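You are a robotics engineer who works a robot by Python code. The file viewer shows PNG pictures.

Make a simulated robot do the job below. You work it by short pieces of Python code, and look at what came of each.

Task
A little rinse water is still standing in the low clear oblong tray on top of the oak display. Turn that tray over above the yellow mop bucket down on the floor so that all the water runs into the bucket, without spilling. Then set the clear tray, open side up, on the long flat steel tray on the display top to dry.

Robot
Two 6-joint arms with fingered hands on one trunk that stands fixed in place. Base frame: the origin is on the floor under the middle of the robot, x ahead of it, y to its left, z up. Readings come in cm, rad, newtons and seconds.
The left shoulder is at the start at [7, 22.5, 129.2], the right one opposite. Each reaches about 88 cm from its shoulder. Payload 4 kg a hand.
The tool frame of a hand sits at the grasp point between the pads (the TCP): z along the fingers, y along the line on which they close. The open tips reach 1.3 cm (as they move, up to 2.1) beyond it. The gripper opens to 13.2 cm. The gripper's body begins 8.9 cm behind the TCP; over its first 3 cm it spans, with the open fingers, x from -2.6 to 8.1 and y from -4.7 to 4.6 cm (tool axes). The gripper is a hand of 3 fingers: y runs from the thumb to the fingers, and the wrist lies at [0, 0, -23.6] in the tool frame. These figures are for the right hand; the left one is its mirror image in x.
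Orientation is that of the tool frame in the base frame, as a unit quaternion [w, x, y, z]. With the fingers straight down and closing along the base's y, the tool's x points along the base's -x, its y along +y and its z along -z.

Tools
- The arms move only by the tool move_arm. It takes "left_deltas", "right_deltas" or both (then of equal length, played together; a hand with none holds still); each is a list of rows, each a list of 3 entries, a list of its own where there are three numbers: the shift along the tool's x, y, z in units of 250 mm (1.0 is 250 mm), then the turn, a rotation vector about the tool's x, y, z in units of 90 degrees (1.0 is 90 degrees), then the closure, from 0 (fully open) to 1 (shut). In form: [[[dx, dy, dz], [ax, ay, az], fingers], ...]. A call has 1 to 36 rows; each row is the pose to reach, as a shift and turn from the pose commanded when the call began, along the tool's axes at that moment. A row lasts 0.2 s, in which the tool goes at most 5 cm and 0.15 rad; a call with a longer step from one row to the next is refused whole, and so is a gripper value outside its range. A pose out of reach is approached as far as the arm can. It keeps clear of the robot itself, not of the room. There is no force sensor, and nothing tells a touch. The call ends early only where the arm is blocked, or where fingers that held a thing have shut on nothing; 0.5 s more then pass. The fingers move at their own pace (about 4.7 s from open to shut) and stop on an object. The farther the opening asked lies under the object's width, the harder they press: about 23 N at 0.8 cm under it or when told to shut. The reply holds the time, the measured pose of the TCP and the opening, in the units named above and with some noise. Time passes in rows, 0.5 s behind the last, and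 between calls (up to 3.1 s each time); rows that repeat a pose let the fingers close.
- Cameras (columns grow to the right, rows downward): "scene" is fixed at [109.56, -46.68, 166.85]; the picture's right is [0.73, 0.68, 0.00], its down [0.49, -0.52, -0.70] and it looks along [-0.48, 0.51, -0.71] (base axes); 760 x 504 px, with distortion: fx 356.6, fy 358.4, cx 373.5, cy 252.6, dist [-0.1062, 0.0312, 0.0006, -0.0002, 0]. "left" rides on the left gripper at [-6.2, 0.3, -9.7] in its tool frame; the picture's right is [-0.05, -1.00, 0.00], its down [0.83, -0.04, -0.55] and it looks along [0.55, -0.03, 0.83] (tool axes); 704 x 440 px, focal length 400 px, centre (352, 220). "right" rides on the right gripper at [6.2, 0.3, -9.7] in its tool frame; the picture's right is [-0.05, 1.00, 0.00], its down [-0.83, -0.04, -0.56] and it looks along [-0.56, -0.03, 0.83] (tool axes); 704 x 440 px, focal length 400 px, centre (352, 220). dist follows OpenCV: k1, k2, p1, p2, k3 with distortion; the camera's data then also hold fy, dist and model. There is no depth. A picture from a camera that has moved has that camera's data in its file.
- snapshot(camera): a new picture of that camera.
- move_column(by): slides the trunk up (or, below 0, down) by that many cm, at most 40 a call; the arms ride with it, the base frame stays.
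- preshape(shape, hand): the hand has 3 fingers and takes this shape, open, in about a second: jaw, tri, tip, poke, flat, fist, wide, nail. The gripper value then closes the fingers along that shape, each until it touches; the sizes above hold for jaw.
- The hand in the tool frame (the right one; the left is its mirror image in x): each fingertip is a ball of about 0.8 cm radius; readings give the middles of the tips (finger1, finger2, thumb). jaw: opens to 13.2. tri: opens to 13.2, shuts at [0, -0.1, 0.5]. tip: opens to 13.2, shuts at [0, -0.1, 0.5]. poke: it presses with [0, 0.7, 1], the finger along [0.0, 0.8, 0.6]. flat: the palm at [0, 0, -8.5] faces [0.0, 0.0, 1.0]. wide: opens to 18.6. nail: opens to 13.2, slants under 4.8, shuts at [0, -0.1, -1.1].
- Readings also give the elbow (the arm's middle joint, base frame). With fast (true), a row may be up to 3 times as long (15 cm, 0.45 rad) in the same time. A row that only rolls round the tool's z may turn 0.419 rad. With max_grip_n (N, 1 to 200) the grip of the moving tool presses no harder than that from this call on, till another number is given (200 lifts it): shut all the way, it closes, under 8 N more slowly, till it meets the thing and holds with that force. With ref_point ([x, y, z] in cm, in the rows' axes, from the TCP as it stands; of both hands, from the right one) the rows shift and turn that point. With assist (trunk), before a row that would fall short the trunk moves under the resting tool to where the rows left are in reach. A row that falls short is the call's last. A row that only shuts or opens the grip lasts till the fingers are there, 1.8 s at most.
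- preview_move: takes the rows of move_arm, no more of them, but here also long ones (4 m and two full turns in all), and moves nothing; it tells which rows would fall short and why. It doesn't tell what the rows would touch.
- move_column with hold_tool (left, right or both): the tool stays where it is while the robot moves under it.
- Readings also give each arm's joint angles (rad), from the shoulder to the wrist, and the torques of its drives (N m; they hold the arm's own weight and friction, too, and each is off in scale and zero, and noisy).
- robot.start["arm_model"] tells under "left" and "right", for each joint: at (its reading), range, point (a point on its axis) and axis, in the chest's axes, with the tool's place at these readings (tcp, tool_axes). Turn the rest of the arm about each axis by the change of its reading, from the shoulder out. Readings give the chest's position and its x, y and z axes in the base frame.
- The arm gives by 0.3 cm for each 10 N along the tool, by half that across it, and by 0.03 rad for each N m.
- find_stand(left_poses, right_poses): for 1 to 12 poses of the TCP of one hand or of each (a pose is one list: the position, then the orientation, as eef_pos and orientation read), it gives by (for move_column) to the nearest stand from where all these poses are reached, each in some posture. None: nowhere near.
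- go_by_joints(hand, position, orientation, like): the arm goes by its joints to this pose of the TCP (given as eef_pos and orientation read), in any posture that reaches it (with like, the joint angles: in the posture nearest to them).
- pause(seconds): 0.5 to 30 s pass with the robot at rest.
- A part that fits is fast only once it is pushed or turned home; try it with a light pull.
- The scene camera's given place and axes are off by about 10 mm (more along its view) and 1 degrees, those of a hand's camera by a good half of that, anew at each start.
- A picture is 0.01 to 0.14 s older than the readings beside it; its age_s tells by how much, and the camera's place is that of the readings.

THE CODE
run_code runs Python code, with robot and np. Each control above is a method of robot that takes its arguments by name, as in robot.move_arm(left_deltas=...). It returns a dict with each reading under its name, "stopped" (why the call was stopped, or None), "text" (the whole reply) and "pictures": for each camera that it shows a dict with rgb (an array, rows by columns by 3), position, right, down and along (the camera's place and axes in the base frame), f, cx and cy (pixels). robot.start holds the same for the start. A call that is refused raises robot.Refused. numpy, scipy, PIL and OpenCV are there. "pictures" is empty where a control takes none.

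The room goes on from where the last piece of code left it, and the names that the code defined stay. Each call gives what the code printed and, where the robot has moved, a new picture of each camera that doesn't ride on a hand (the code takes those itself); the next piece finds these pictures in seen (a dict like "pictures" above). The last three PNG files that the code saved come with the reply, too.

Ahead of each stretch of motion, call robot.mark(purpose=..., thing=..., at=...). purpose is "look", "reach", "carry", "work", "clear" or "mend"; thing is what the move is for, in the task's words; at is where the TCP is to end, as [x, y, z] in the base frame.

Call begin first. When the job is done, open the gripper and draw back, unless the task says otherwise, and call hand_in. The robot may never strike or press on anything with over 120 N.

Request:
begin()

```text
The code runs in /workdir/runs/start0.
clock: 0.0
left_eef_pos: [48.27, 37.6, 125.78]
left_orientation: [0.002, 0.005, 1.0, 0.001]
left_finger_gap: 13.17
left_shape: jaw
left_fingertips: [[-1.22, 7.43, 0.49], [1.24, 7.32, 0.54], [0.02, -7.43, 0.42]]
left_joint angles: [2.997, 0.517, 0.0, 1.723, -0.538, -1.272, 1.641]
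left_joint torques: [8.44, -5.88, 0.9, -5.92, -0.12, 0.15, -0.01]
left_elbow: [13.94, 38.34, 156.4]
right_eef_pos: [63.38, -4.74, 133.47]
right_orientation: [-0.007, 0.006, 1.0, -0.002]
right_finger_gap: 13.2
right_shape: jaw
right_fingertips: [[1.24, 7.46, 0.52], [-1.19, 7.41, 0.48], [-0.05, -7.44, 0.34]]
right_joint angles: [2.297, -0.291, 0.0, 0.449, 0.194, -1.82, -1.29]
right_joint torques: [18.18, 4.27, 0.76, -4.43, 0.0, 0.15, 0.13]
right_elbow: [32.28, -12.96, 147.71]
trunk travel left (down, up): [-82.5, 1.5]
chest position: [2.51, -0.03, 129.2]
chest axes: [[0.9998, 0.0003, -0.019], [-0.0003, 1.0, -0.0001], [0.019, 0.0001, 0.9998]]
at 0 s; pictures: scene
```

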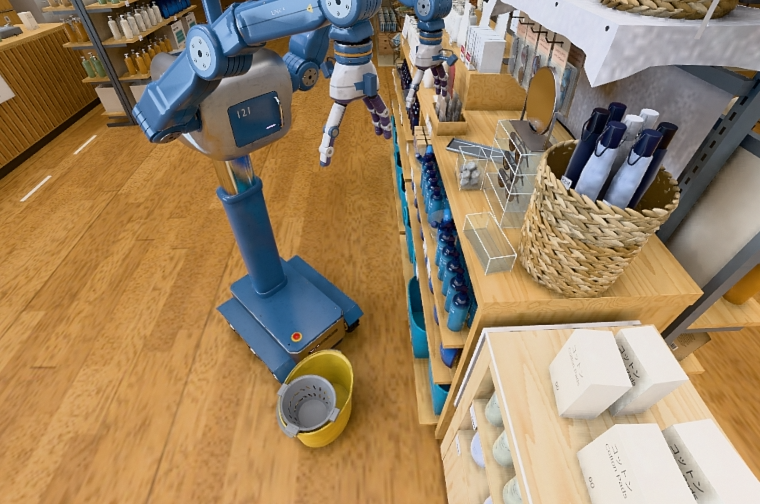

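```python
import numpy as np, cv2
from PIL import Image
print(robot.start.keys())
print(robot.start['arm_model'])
S=robot.start['pictures']['scene']
print({k:v for k,v in S.items() if k!='rgb'})
def save(rgb,name,box=None,s=1):
    im=Image.fromarray(np.asarray(rgb).astype(np.uint8))
    if box: im=im.crop(box)
    if s!=1: im=im.resize((int(im.width*s),int(im.height*s)),Image.LANCZOS)
    im.save(name)
save(S['rgb'],'a.png',(420,100,600,300),5)
R0=robot.snapshot(camera='right')['pictures']['right']
L0=robot.snapshot(camera='left')['pictures']['left']
save(R0['rgb'],'r.png',None,2);save(L0['rgb'],'l.png',None,2)
print({k:v for k,v in R0.items() if k!='rgb'})
```

```text
dict_keys(['stopped', 'text', 'clock', 'left_eef_pos', 'left_orientation', 'left_finger_gap', 'left_shape', 'left_fingertips', 'left_joint angles', 'left_joint torques', 'left_elbow', 'right_eef_pos', 'right_orientation', 'right_finger_gap', 'right_shape', 'right_fingertips', 'right_joint angles', 'right_joint torques', 'right_elbow', 'trunk travel left (down, up)', 'chest position', 'chest axes', 'pictures', 'arm_model'])
{'left': {'at': [2.99708, 0.51697, 0.0, 1.72229, -0.53791, -1.272, 1.64078], 'range': [[-1.15192, 2.96706], [-0.40143, 2.56563], [0.0, 0.0], [0.03491, 2.51327], [-2.86234, 2.86234], [-2.00713, 2.00713], [-3.00197, 3.00197]], 'point': [[4.54, 15.48, 0.13], [4.54, 22.48, 0.14], [5.59, 27.27, 8.48], [11.02, 38.42, 27.58], [21.59, 39.13, 27.5], [42.41, 37.52, 22.02], [42.64, 37.54, 16.53]], 'axis': [[0.0, -1.0, -0.0001], [-0.9921, 0.0, 0.1252], [0.0, 0.0, 0.0], [-0.0619, 0.8694, -0.4903], [-0.9643, 0.0746, 0.254], [-0.0787, -0.9969, -0.0062], [-0.0424, -0.0028, 0.9991]], 'slides': [False, False, False, False, False, False, False], 'tcp': [43.41, 37.59, -1.59], 'tool_axes': [[-0.9991, 0.009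, -0.0423], [0.0089, 1.0, 0.0032], [0.0424, 0.0028, -0.9991]]}, 'right': {'at': [2.29738, -0.29182, 0.0, 0.44785, 0.19391, -1.82038, -1.29015], 'range': [[-1.15192, 2.96706], [-0.40143, 2.56563], [0.0, 0.0], [0.03491, 2.51327], [-2.86234, 2.86234], [-2.00713, 2.00713], [-3.00197, 3.00197]], 'point': [[4.54, -15.52, 0.13], [4.54, -22.52, 0.13], [11.35, -19.73, 6.42], [29.27, -13.24, 18.89], [37.77, -10.23, 24.43], [57.8, -4.63, 30.21], [57.93, -4.65, 24.71]], 'axis': [[0.0, -1.0, -0.0001], [0.6784, 0.0001, -0.7346], [0.0, 0.0, 0.0], [-0.2114, 0.9577, -0.1951], [0.928, 0.2593, 0.2676], [0.2665, -0.9638, 0.0097], [0.0231, -0.0036, -0.9997]], 'slides': [False, False, False, False, False, False, False], 'tcp': [58.35, -4.72, 6.58], 'tool_axes': [[-0.9997, 0.0107, -0.0232], [0.0108, 0.9999, -0.0034], [0.0231, -0.0036, -0.9997]]}}
{'position': array([109.56, -46.68, 166.85]), 'right': array([0.7303, 0.6831, 0.    ]), 'down': array([ 0.4873, -0.521 , -0.7008]), 'along': array([-0.4787,  0.5118, -0.7134]), 'f': 356.6, 'cx': 373.5, 'cy': 252.6, 'fy': 358.4, 'dist': array([-0.1062,  0.0312,  0.0006, -0.0002,  0.    ]), 'model': 'radial', 'age_s': 0.024}
{'position': array([ 57.47,  -4.21, 143.33]), 'right': array([ 0.061 ,  0.9981, -0.005 ]), 'down': array([ 0.8378, -0.0485,  0.5438]), 'along': array([ 0.5425, -0.0375, -0.8392]), 'f': 399.5, 'cx': 352.0, 'cy': 220.0, 'age_s': 0.042}
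at 0 s; pictures: a.png, r.png, l.png
```

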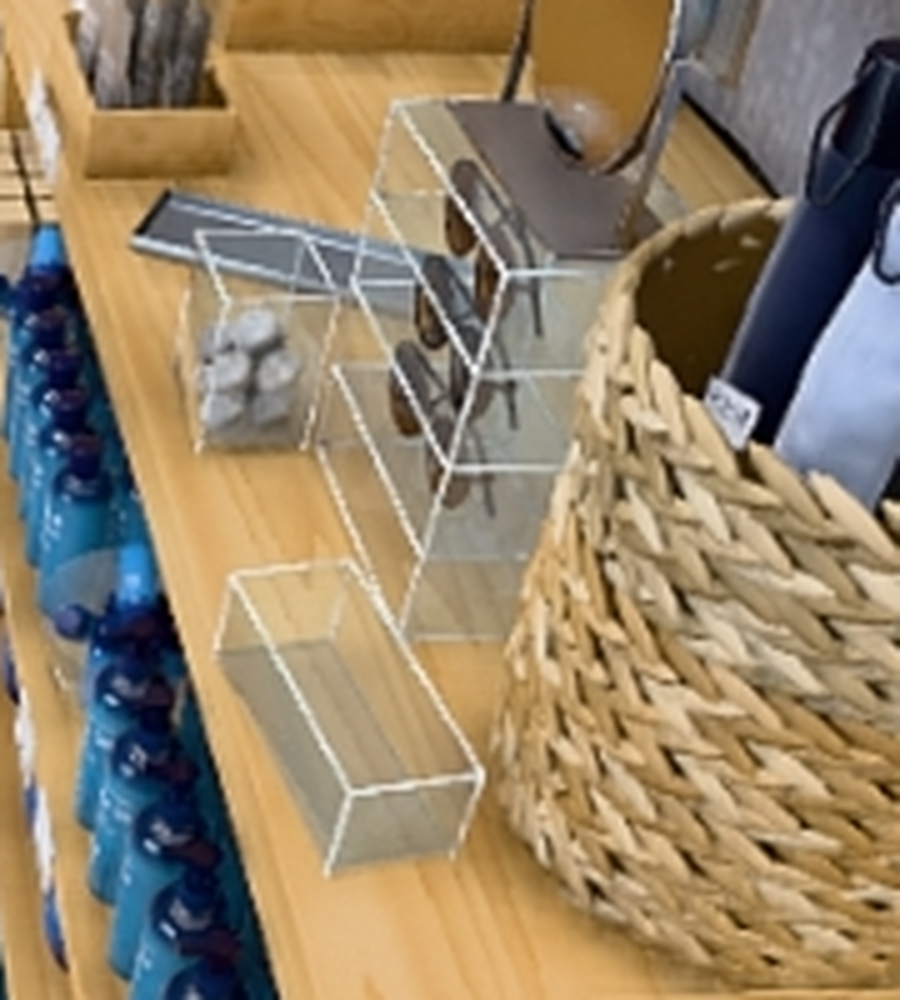

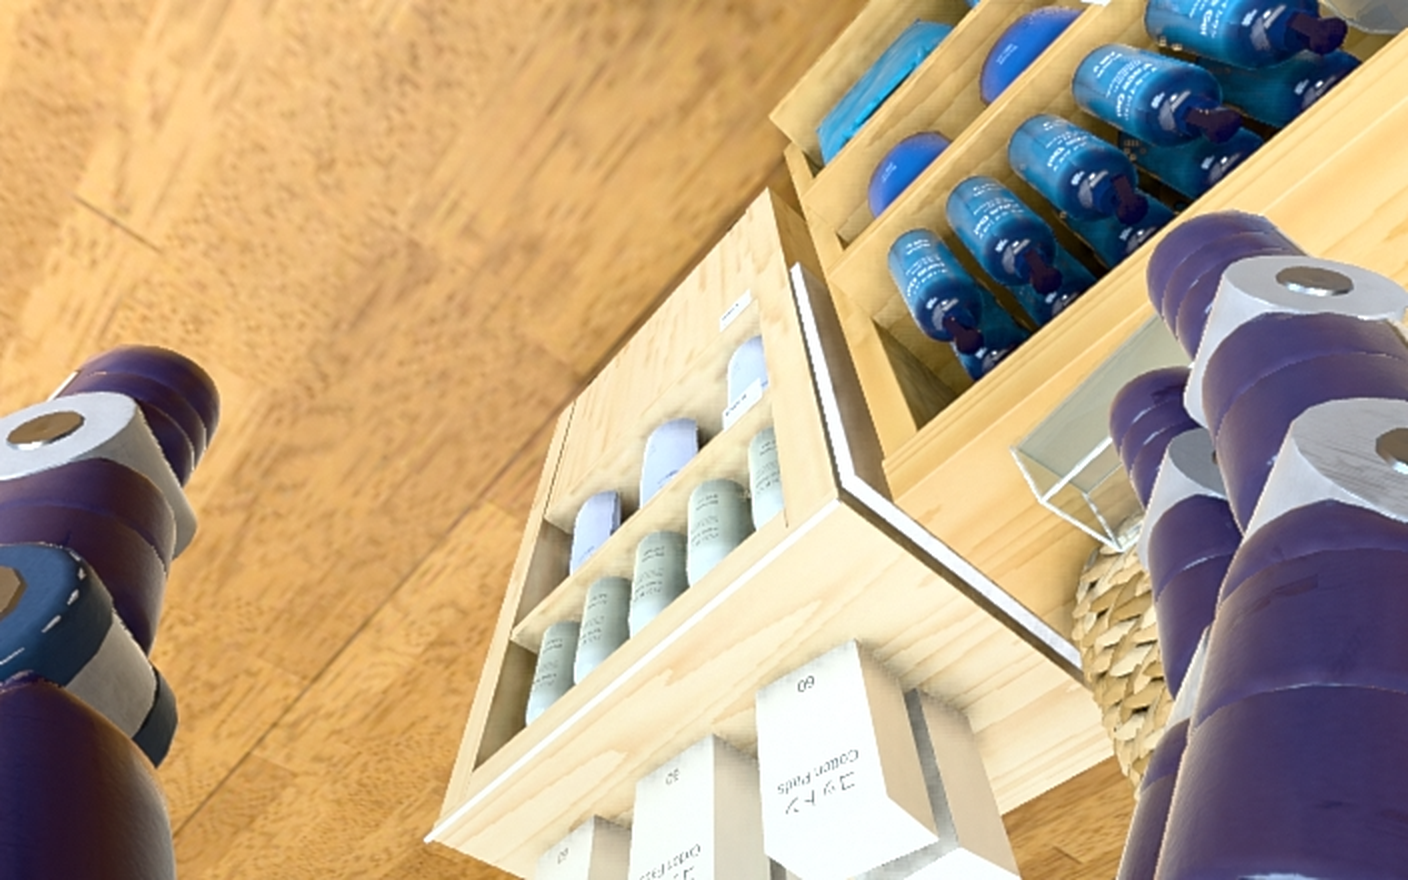

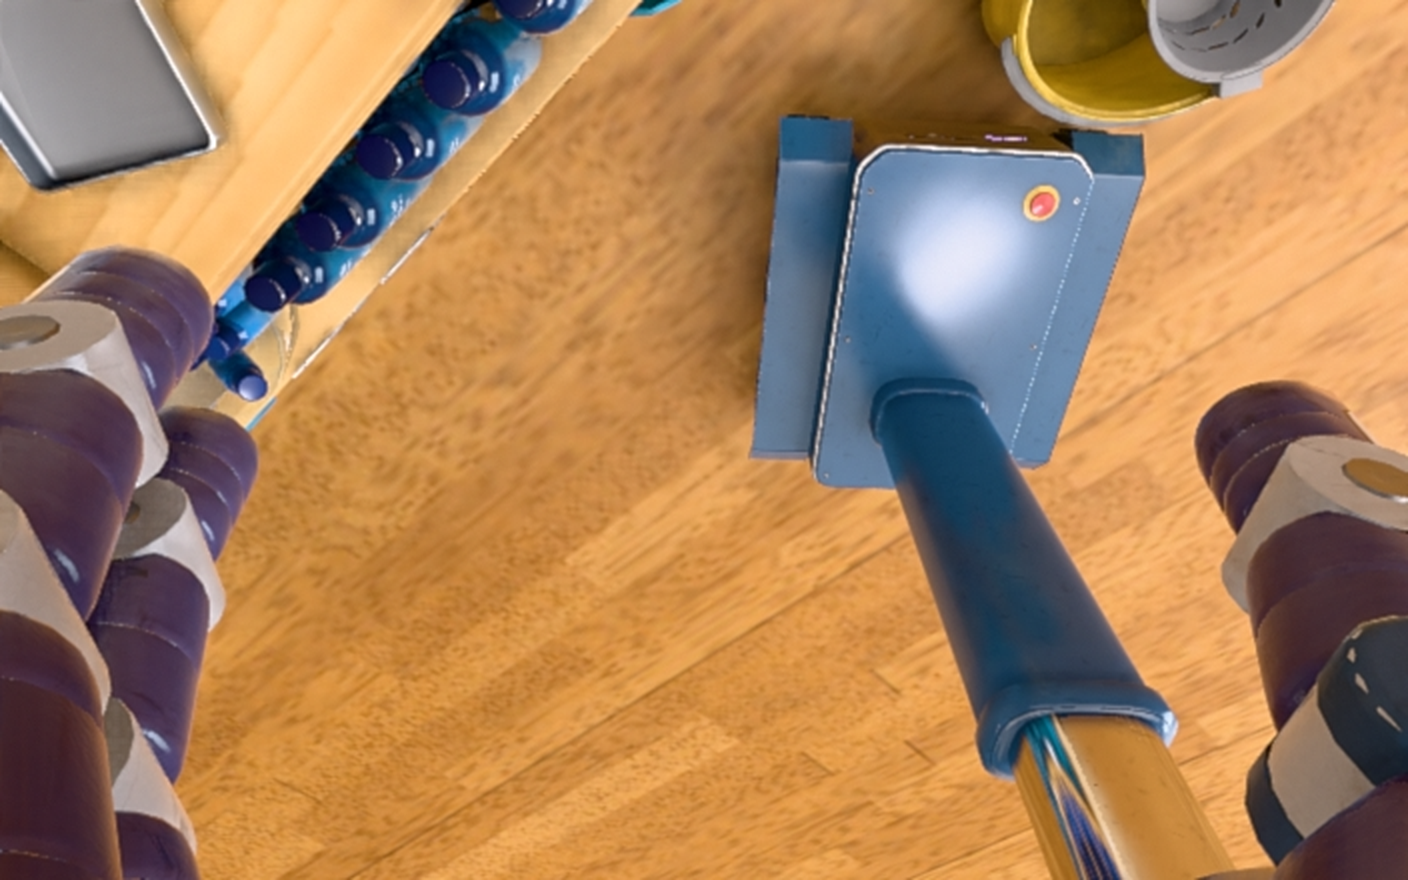

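```python
def ray(C,u,v):
    if 'dist' in C:
        K=np.array([[C['f'],0,C['cx']],[0,C['fy'],C['cy']],[0,0,1]])
        x,y=cv2.undistortPoints(np.array([[[u,v]]],float),K,np.array(C['dist'])).ravel()
    else:
        x=(u-C['cx'])/C['f'];y=(v-C['cy'])/C['f']
    d=x*C['right']+y*C['down']+C['along']
    return np.array(C['position'],float),d/np.linalg.norm(d)
def onz(C,u,v,z):
    o,d=ray(C,u,v);return o+d*(z-o[2])/d[2]
def proj(C,P):
    P=np.atleast_2d(np.array(P,float))-C['position']
    Q=np.stack([P@C['right'],P@C['down'],P@C['along']],1)
    K=np.array([[C['f'],0,C['cx']],[0,C.get('fy',C['f']),C['cy']],[0,0,1]])
    return cv2.projectPoints(Q,np.zeros(3),np.zeros(3),K,np.array(C.get('dist',np.zeros(5))))[0].reshape(-1,2)
def tri(*obs):
    A=np.zeros((3,3));b=np.zeros(3);rs=[]
    for C,u,v in obs:
        o,d=ray(C,u,v);M=np.eye(3)-np.outer(d,d);A+=M;b+=M@o;rs.append((o,M))
    p=np.linalg.solve(A,b)
    return p,[round(float(np.linalg.norm(M@(p-o))),2) for o,M in rs]
np.set_printoptions(precision=2,suppress=True)
print('display corner',tri((S,479,303),(R0,442.5,231)))
print('tray near bottom',tri((S,420+330/5,100+872/5),(R0,1011/2,451/2)))
print('tray near top',tri((S,420+352/5,100+795/5),(R0,1039/2,500/2)))
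print('tray far top',tri((S,420+482/5,100+772/5),(R0,1120/2,551/2)))
print('steel c1',tri((S,420+133/5,100+243/5),(L0,218/2,146/2)))
print('steel c2',tri((S,420+168/5,100+191/5),(L0,42/2,190/2)))
print('estop',tri((S,296.5,336.5),(L0,1041/2,203/2)))
print({k:v for k,v in L0.items() if k!='rgb'})
save(S['rgb'],'a.png',(260,330,380,460),7)
save(S['rgb'],'b.png',(430,120,530,200),10)
save(S['rgb'],'c.png',(450,195,540,290),10)
```

```text
display corner (array([92.28,  7.97, 95.46]), [1.53, 1.53])
tray near bottom (array([89.68, 15.57, 97.97]), [1.02, 1.02])
tray near top (array([ 89.58,  15.49, 103.63]), [0.99, 0.99])
tray far top (array([ 93.79,  21.22, 103.91]), [0.88, 0.88])
steel c1 (array([46.11, 59.6 , 99.48]), [1.32, 1.32])
steel c2 (array([43.69, 68.14, 99.54]), [1.24, 1.24])
estop (array([24.5 , -8.73, 26.29]), [1.37, 1.37])
{'position': array([ 54.49,  37.9 , 135.63]), 'right': array([ 0.04, -1.  , -0.  ]), 'down': array([-0.83, -0.04,  0.55]), 'along': array([-0.55, -0.02, -0.83]), 'f': 399.5, 'cx': 352.0, 'cy': 220.0, 'age_s': 0.042}
at 0 s; pictures: a.png, b.png, c.png
```

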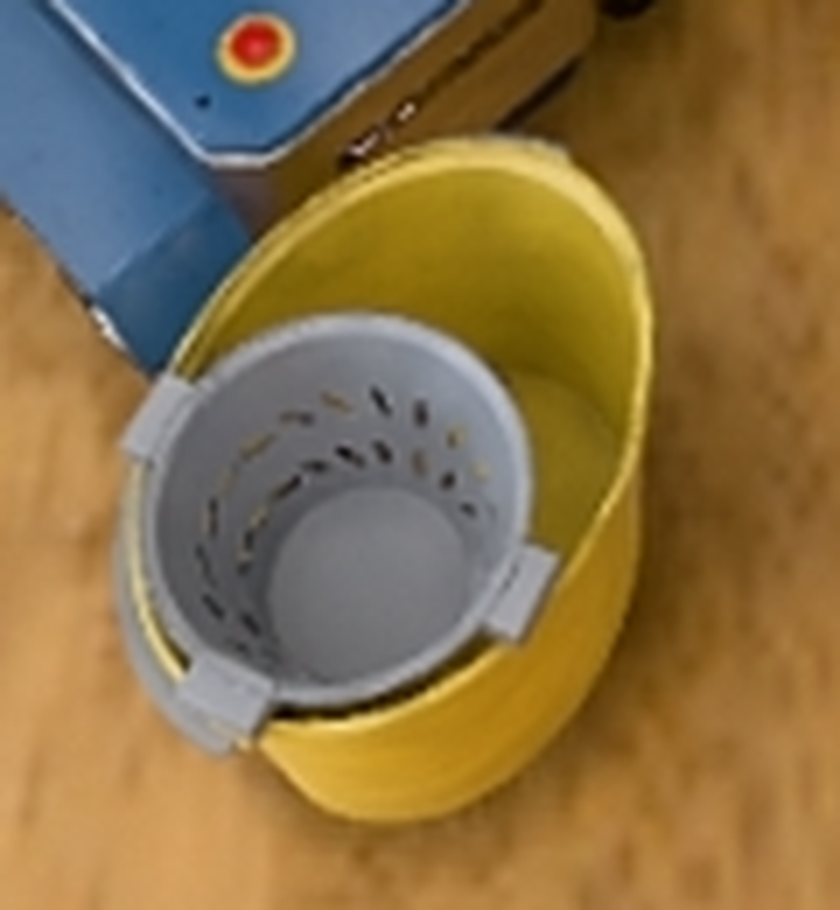

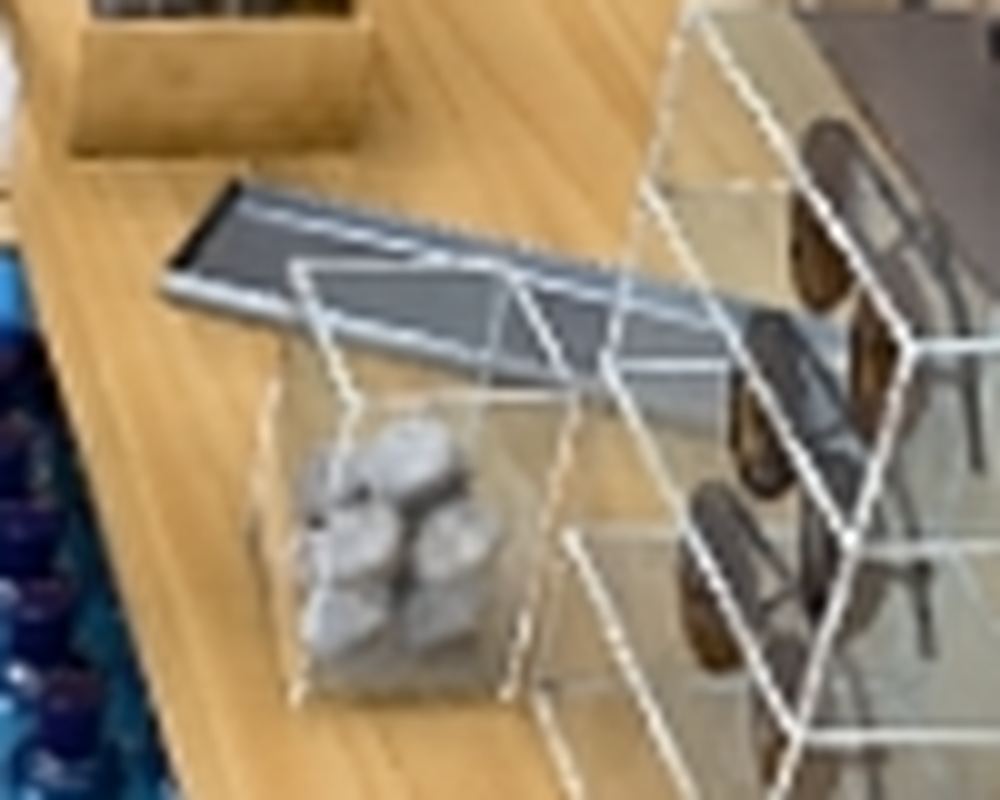

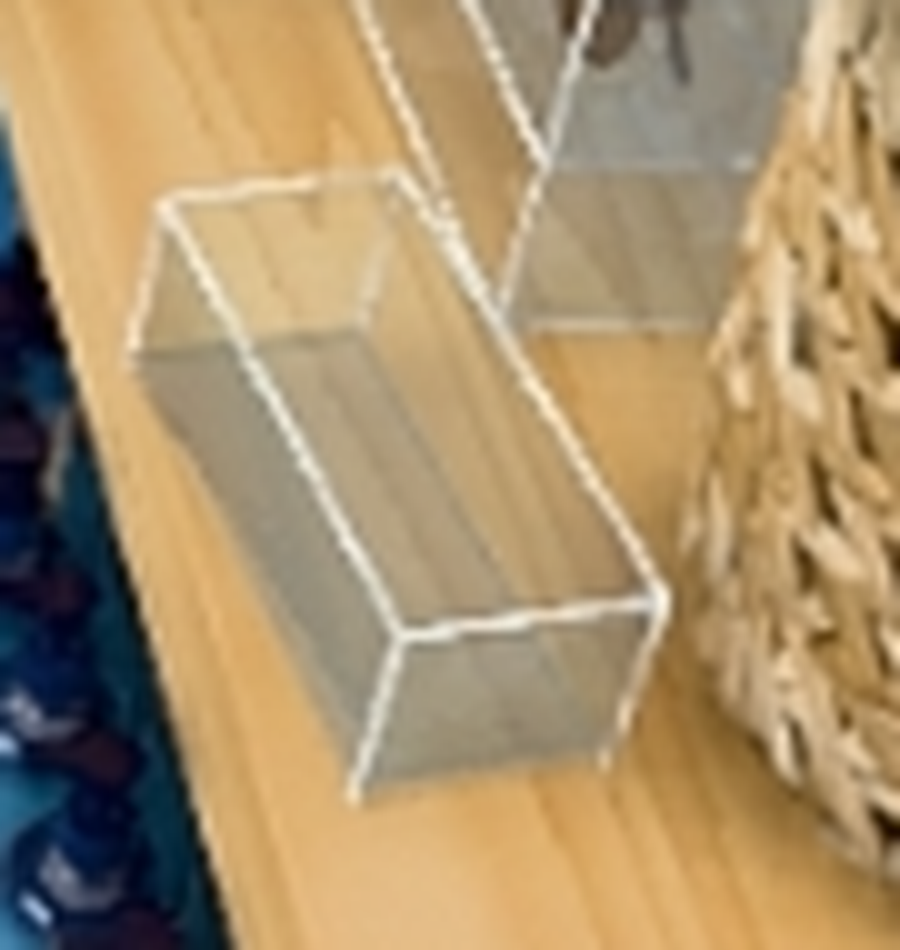

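```python
from scipy.spatial.transform import Rotation as Rot
from PIL import ImageDraw
def q2R(q): return Rot.from_quat([q[1],q[2],q[3],q[0]]).as_matrix()
def R2q(R):
    q=Rot.from_matrix(R).as_quat();return [float(q[3]),float(q[0]),float(q[1]),float(q[2])]
def avgsnap(cam,n=6):
    rs=[robot.snapshot(camera=cam) for i in range(n)]
    ps=[r['pictures'][cam] for r in rs]
    C=dict(ps[0]);C['rgb']=np.mean([p['rgb'].astype(float) for p in ps],0)
    for k in ['position','right','down','along']: C[k]=np.mean([p[k] for p in ps],0)
    return C,rs
S1,rs=avgsnap('scene')
print(rs[0].keys(), rs[0]['text'])
st=robot.start
def tips(st,h): return np.array(st[h+'_eef_pos'])+np.array(st[h+'_fingertips'])@q2R(st[h+'_orientation']).T
def show(C,name,box=None,s=1,pts=(),lines=(),grid=0):
    im=Image.fromarray(np.asarray(C['rgb']).astype(np.uint8))
    if box is None: box=(0,0,im.width,im.height)
    im=im.crop(box);im=im.resize((int(im.width*s),int(im.height*s)),Image.BICUBIC)
    d=ImageDraw.Draw(im)
    f=lambda p:((p[0]-box[0])*s,(p[1]-box[1])*s)
    for p in pts:
        x,y=f(p);d.ellipse([x-3,y-3,x+3,y+3],outline=(255,0,0),width=2)
    for L in lines:
        d.line([f(p) for p in L],fill=(255,0,0),width=1)
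    im.save(name)
pp=np.vstack([proj(S,tips(st,'right')),proj(S,tips(st,'left'))]);print(pp)
show(S1,'a.png',(300,60,460,180),8,pts=pp)
show(R0,'r.png',None,2,pts=proj(R0,tips(st,'right')))
show(L0,'l.png',None,2,pts=proj(L0,tips(st,'left')))
```

```text
dict_keys(['stopped', 'text', 'taken', 'pictures']) taken
[[369.5  129.79]
 [377.98 133.7 ]
 [317.12 158.73]
 [435.7   93.55]
 [428.96  91.63]
 [400.79 106.45]]
at 0 s; pictures: a.png, r.png, l.png
```

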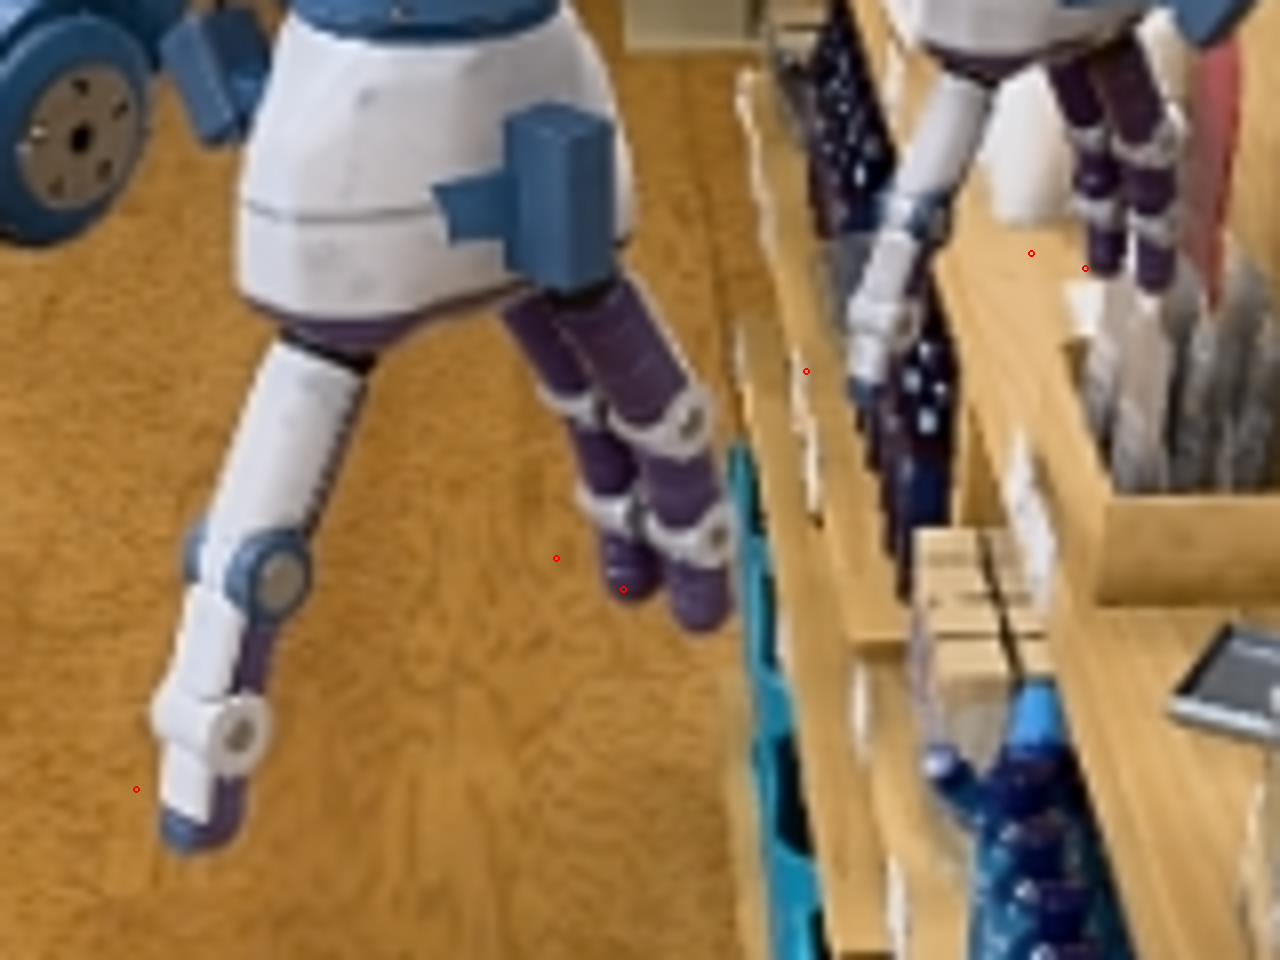

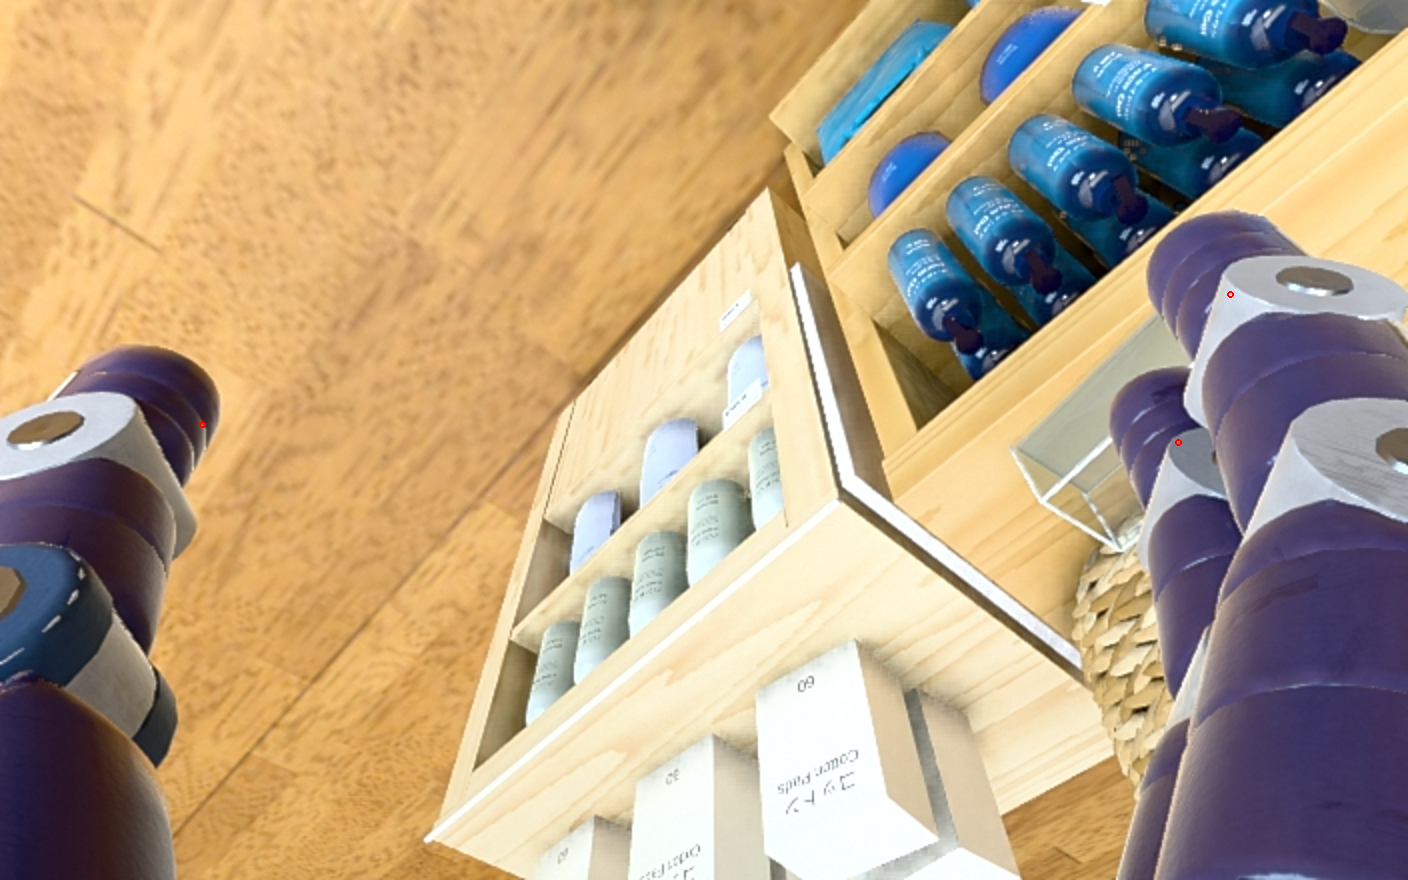

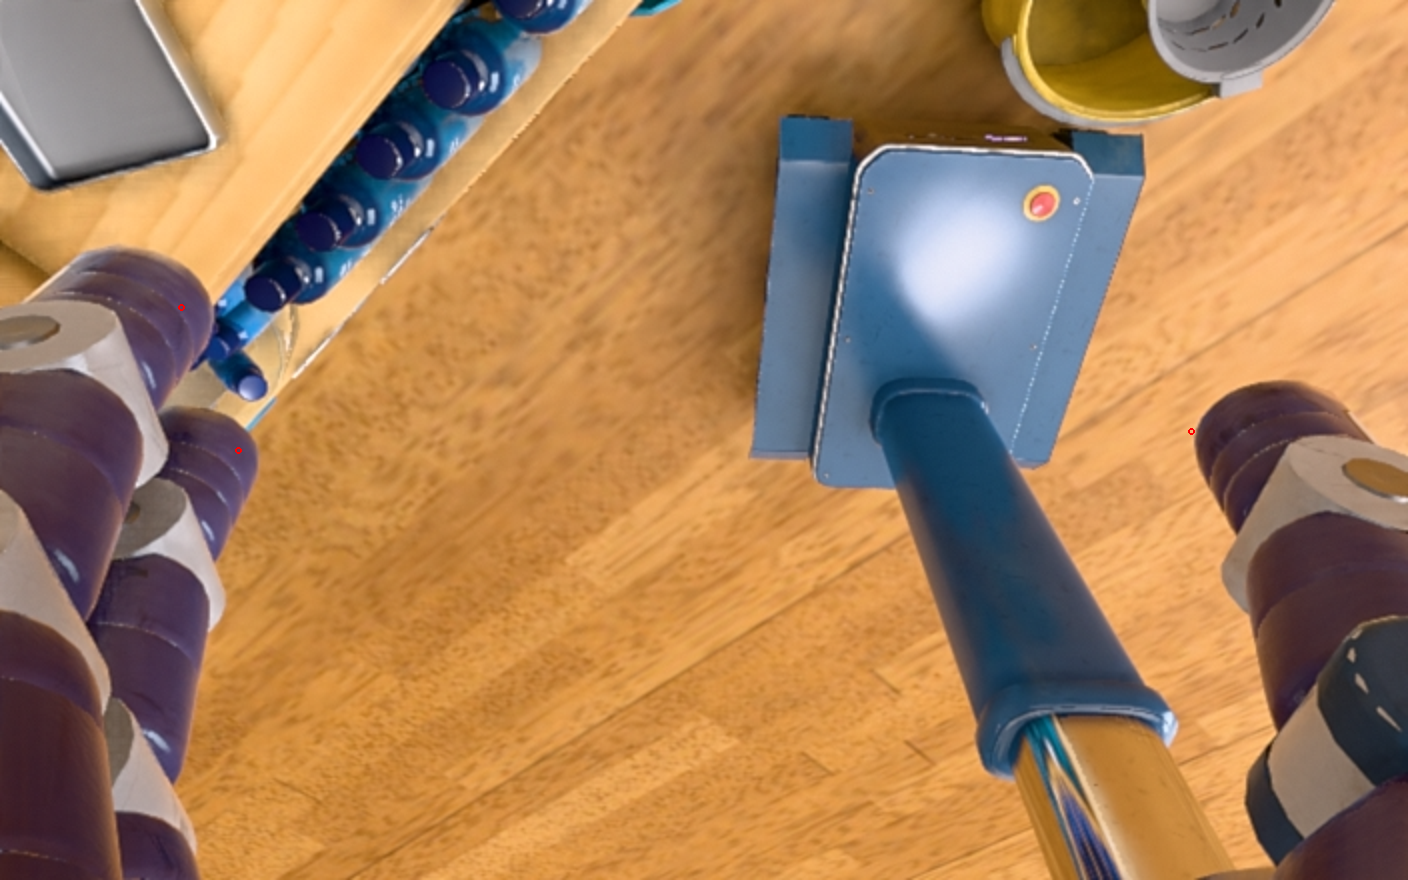

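```python
R1,_=avgsnap('right');L1,_=avgsnap('left')
show(S1,'a.png',(390,250,590,470),6)
show(R1,'r.png',(360,0,704,300),4)
show(S1,'b.png',(540,280,760,504),5)
```

```text
at 0 s; pictures: a.png, r.png, b.png
```

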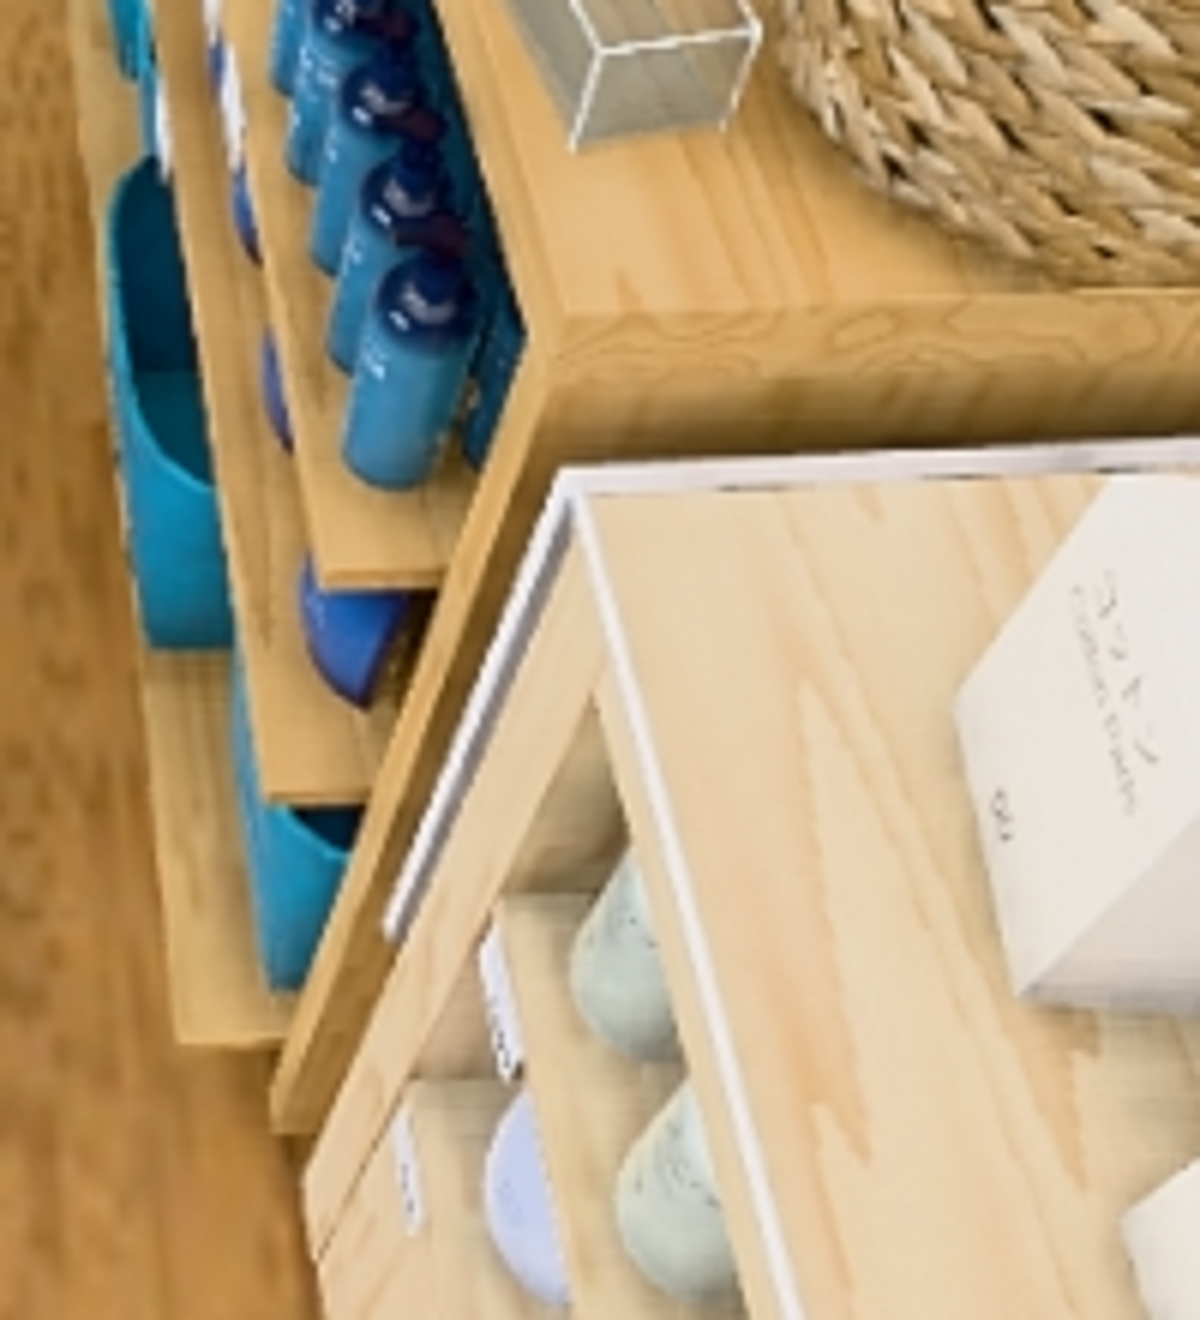

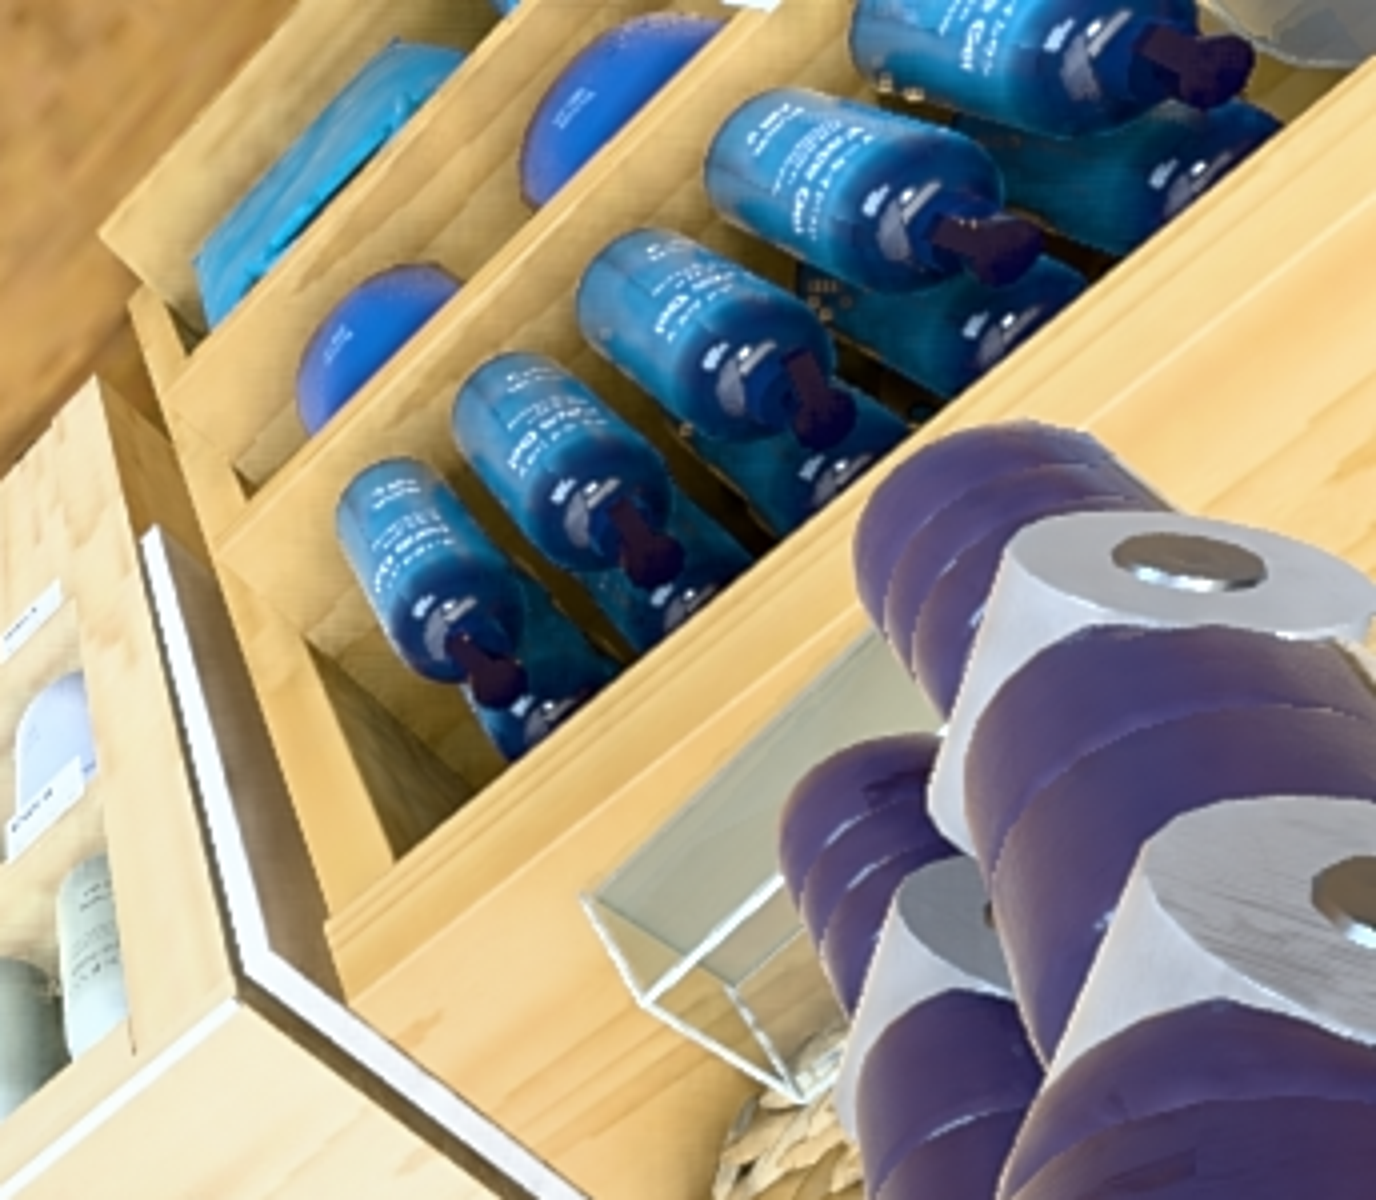

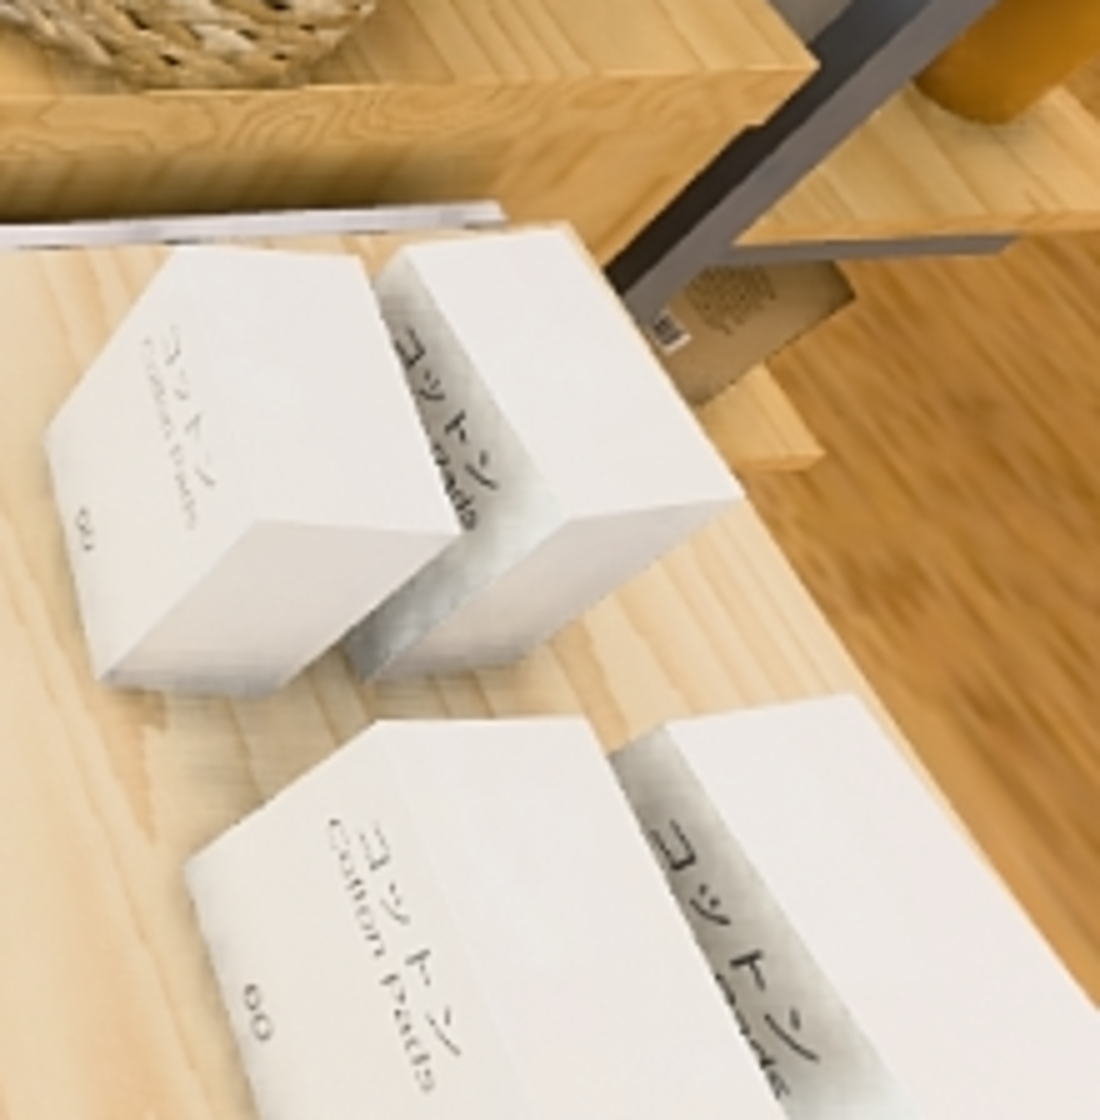

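```python
show(S1,'a.png',(200,240,380,460),6)
show(L1,'l.png',(360,0,704,260),4)
show(L1,'l2.png',(0,0,340,220),4)
```

```text
at 0 s; pictures: a.png, l.png, l2.png
```

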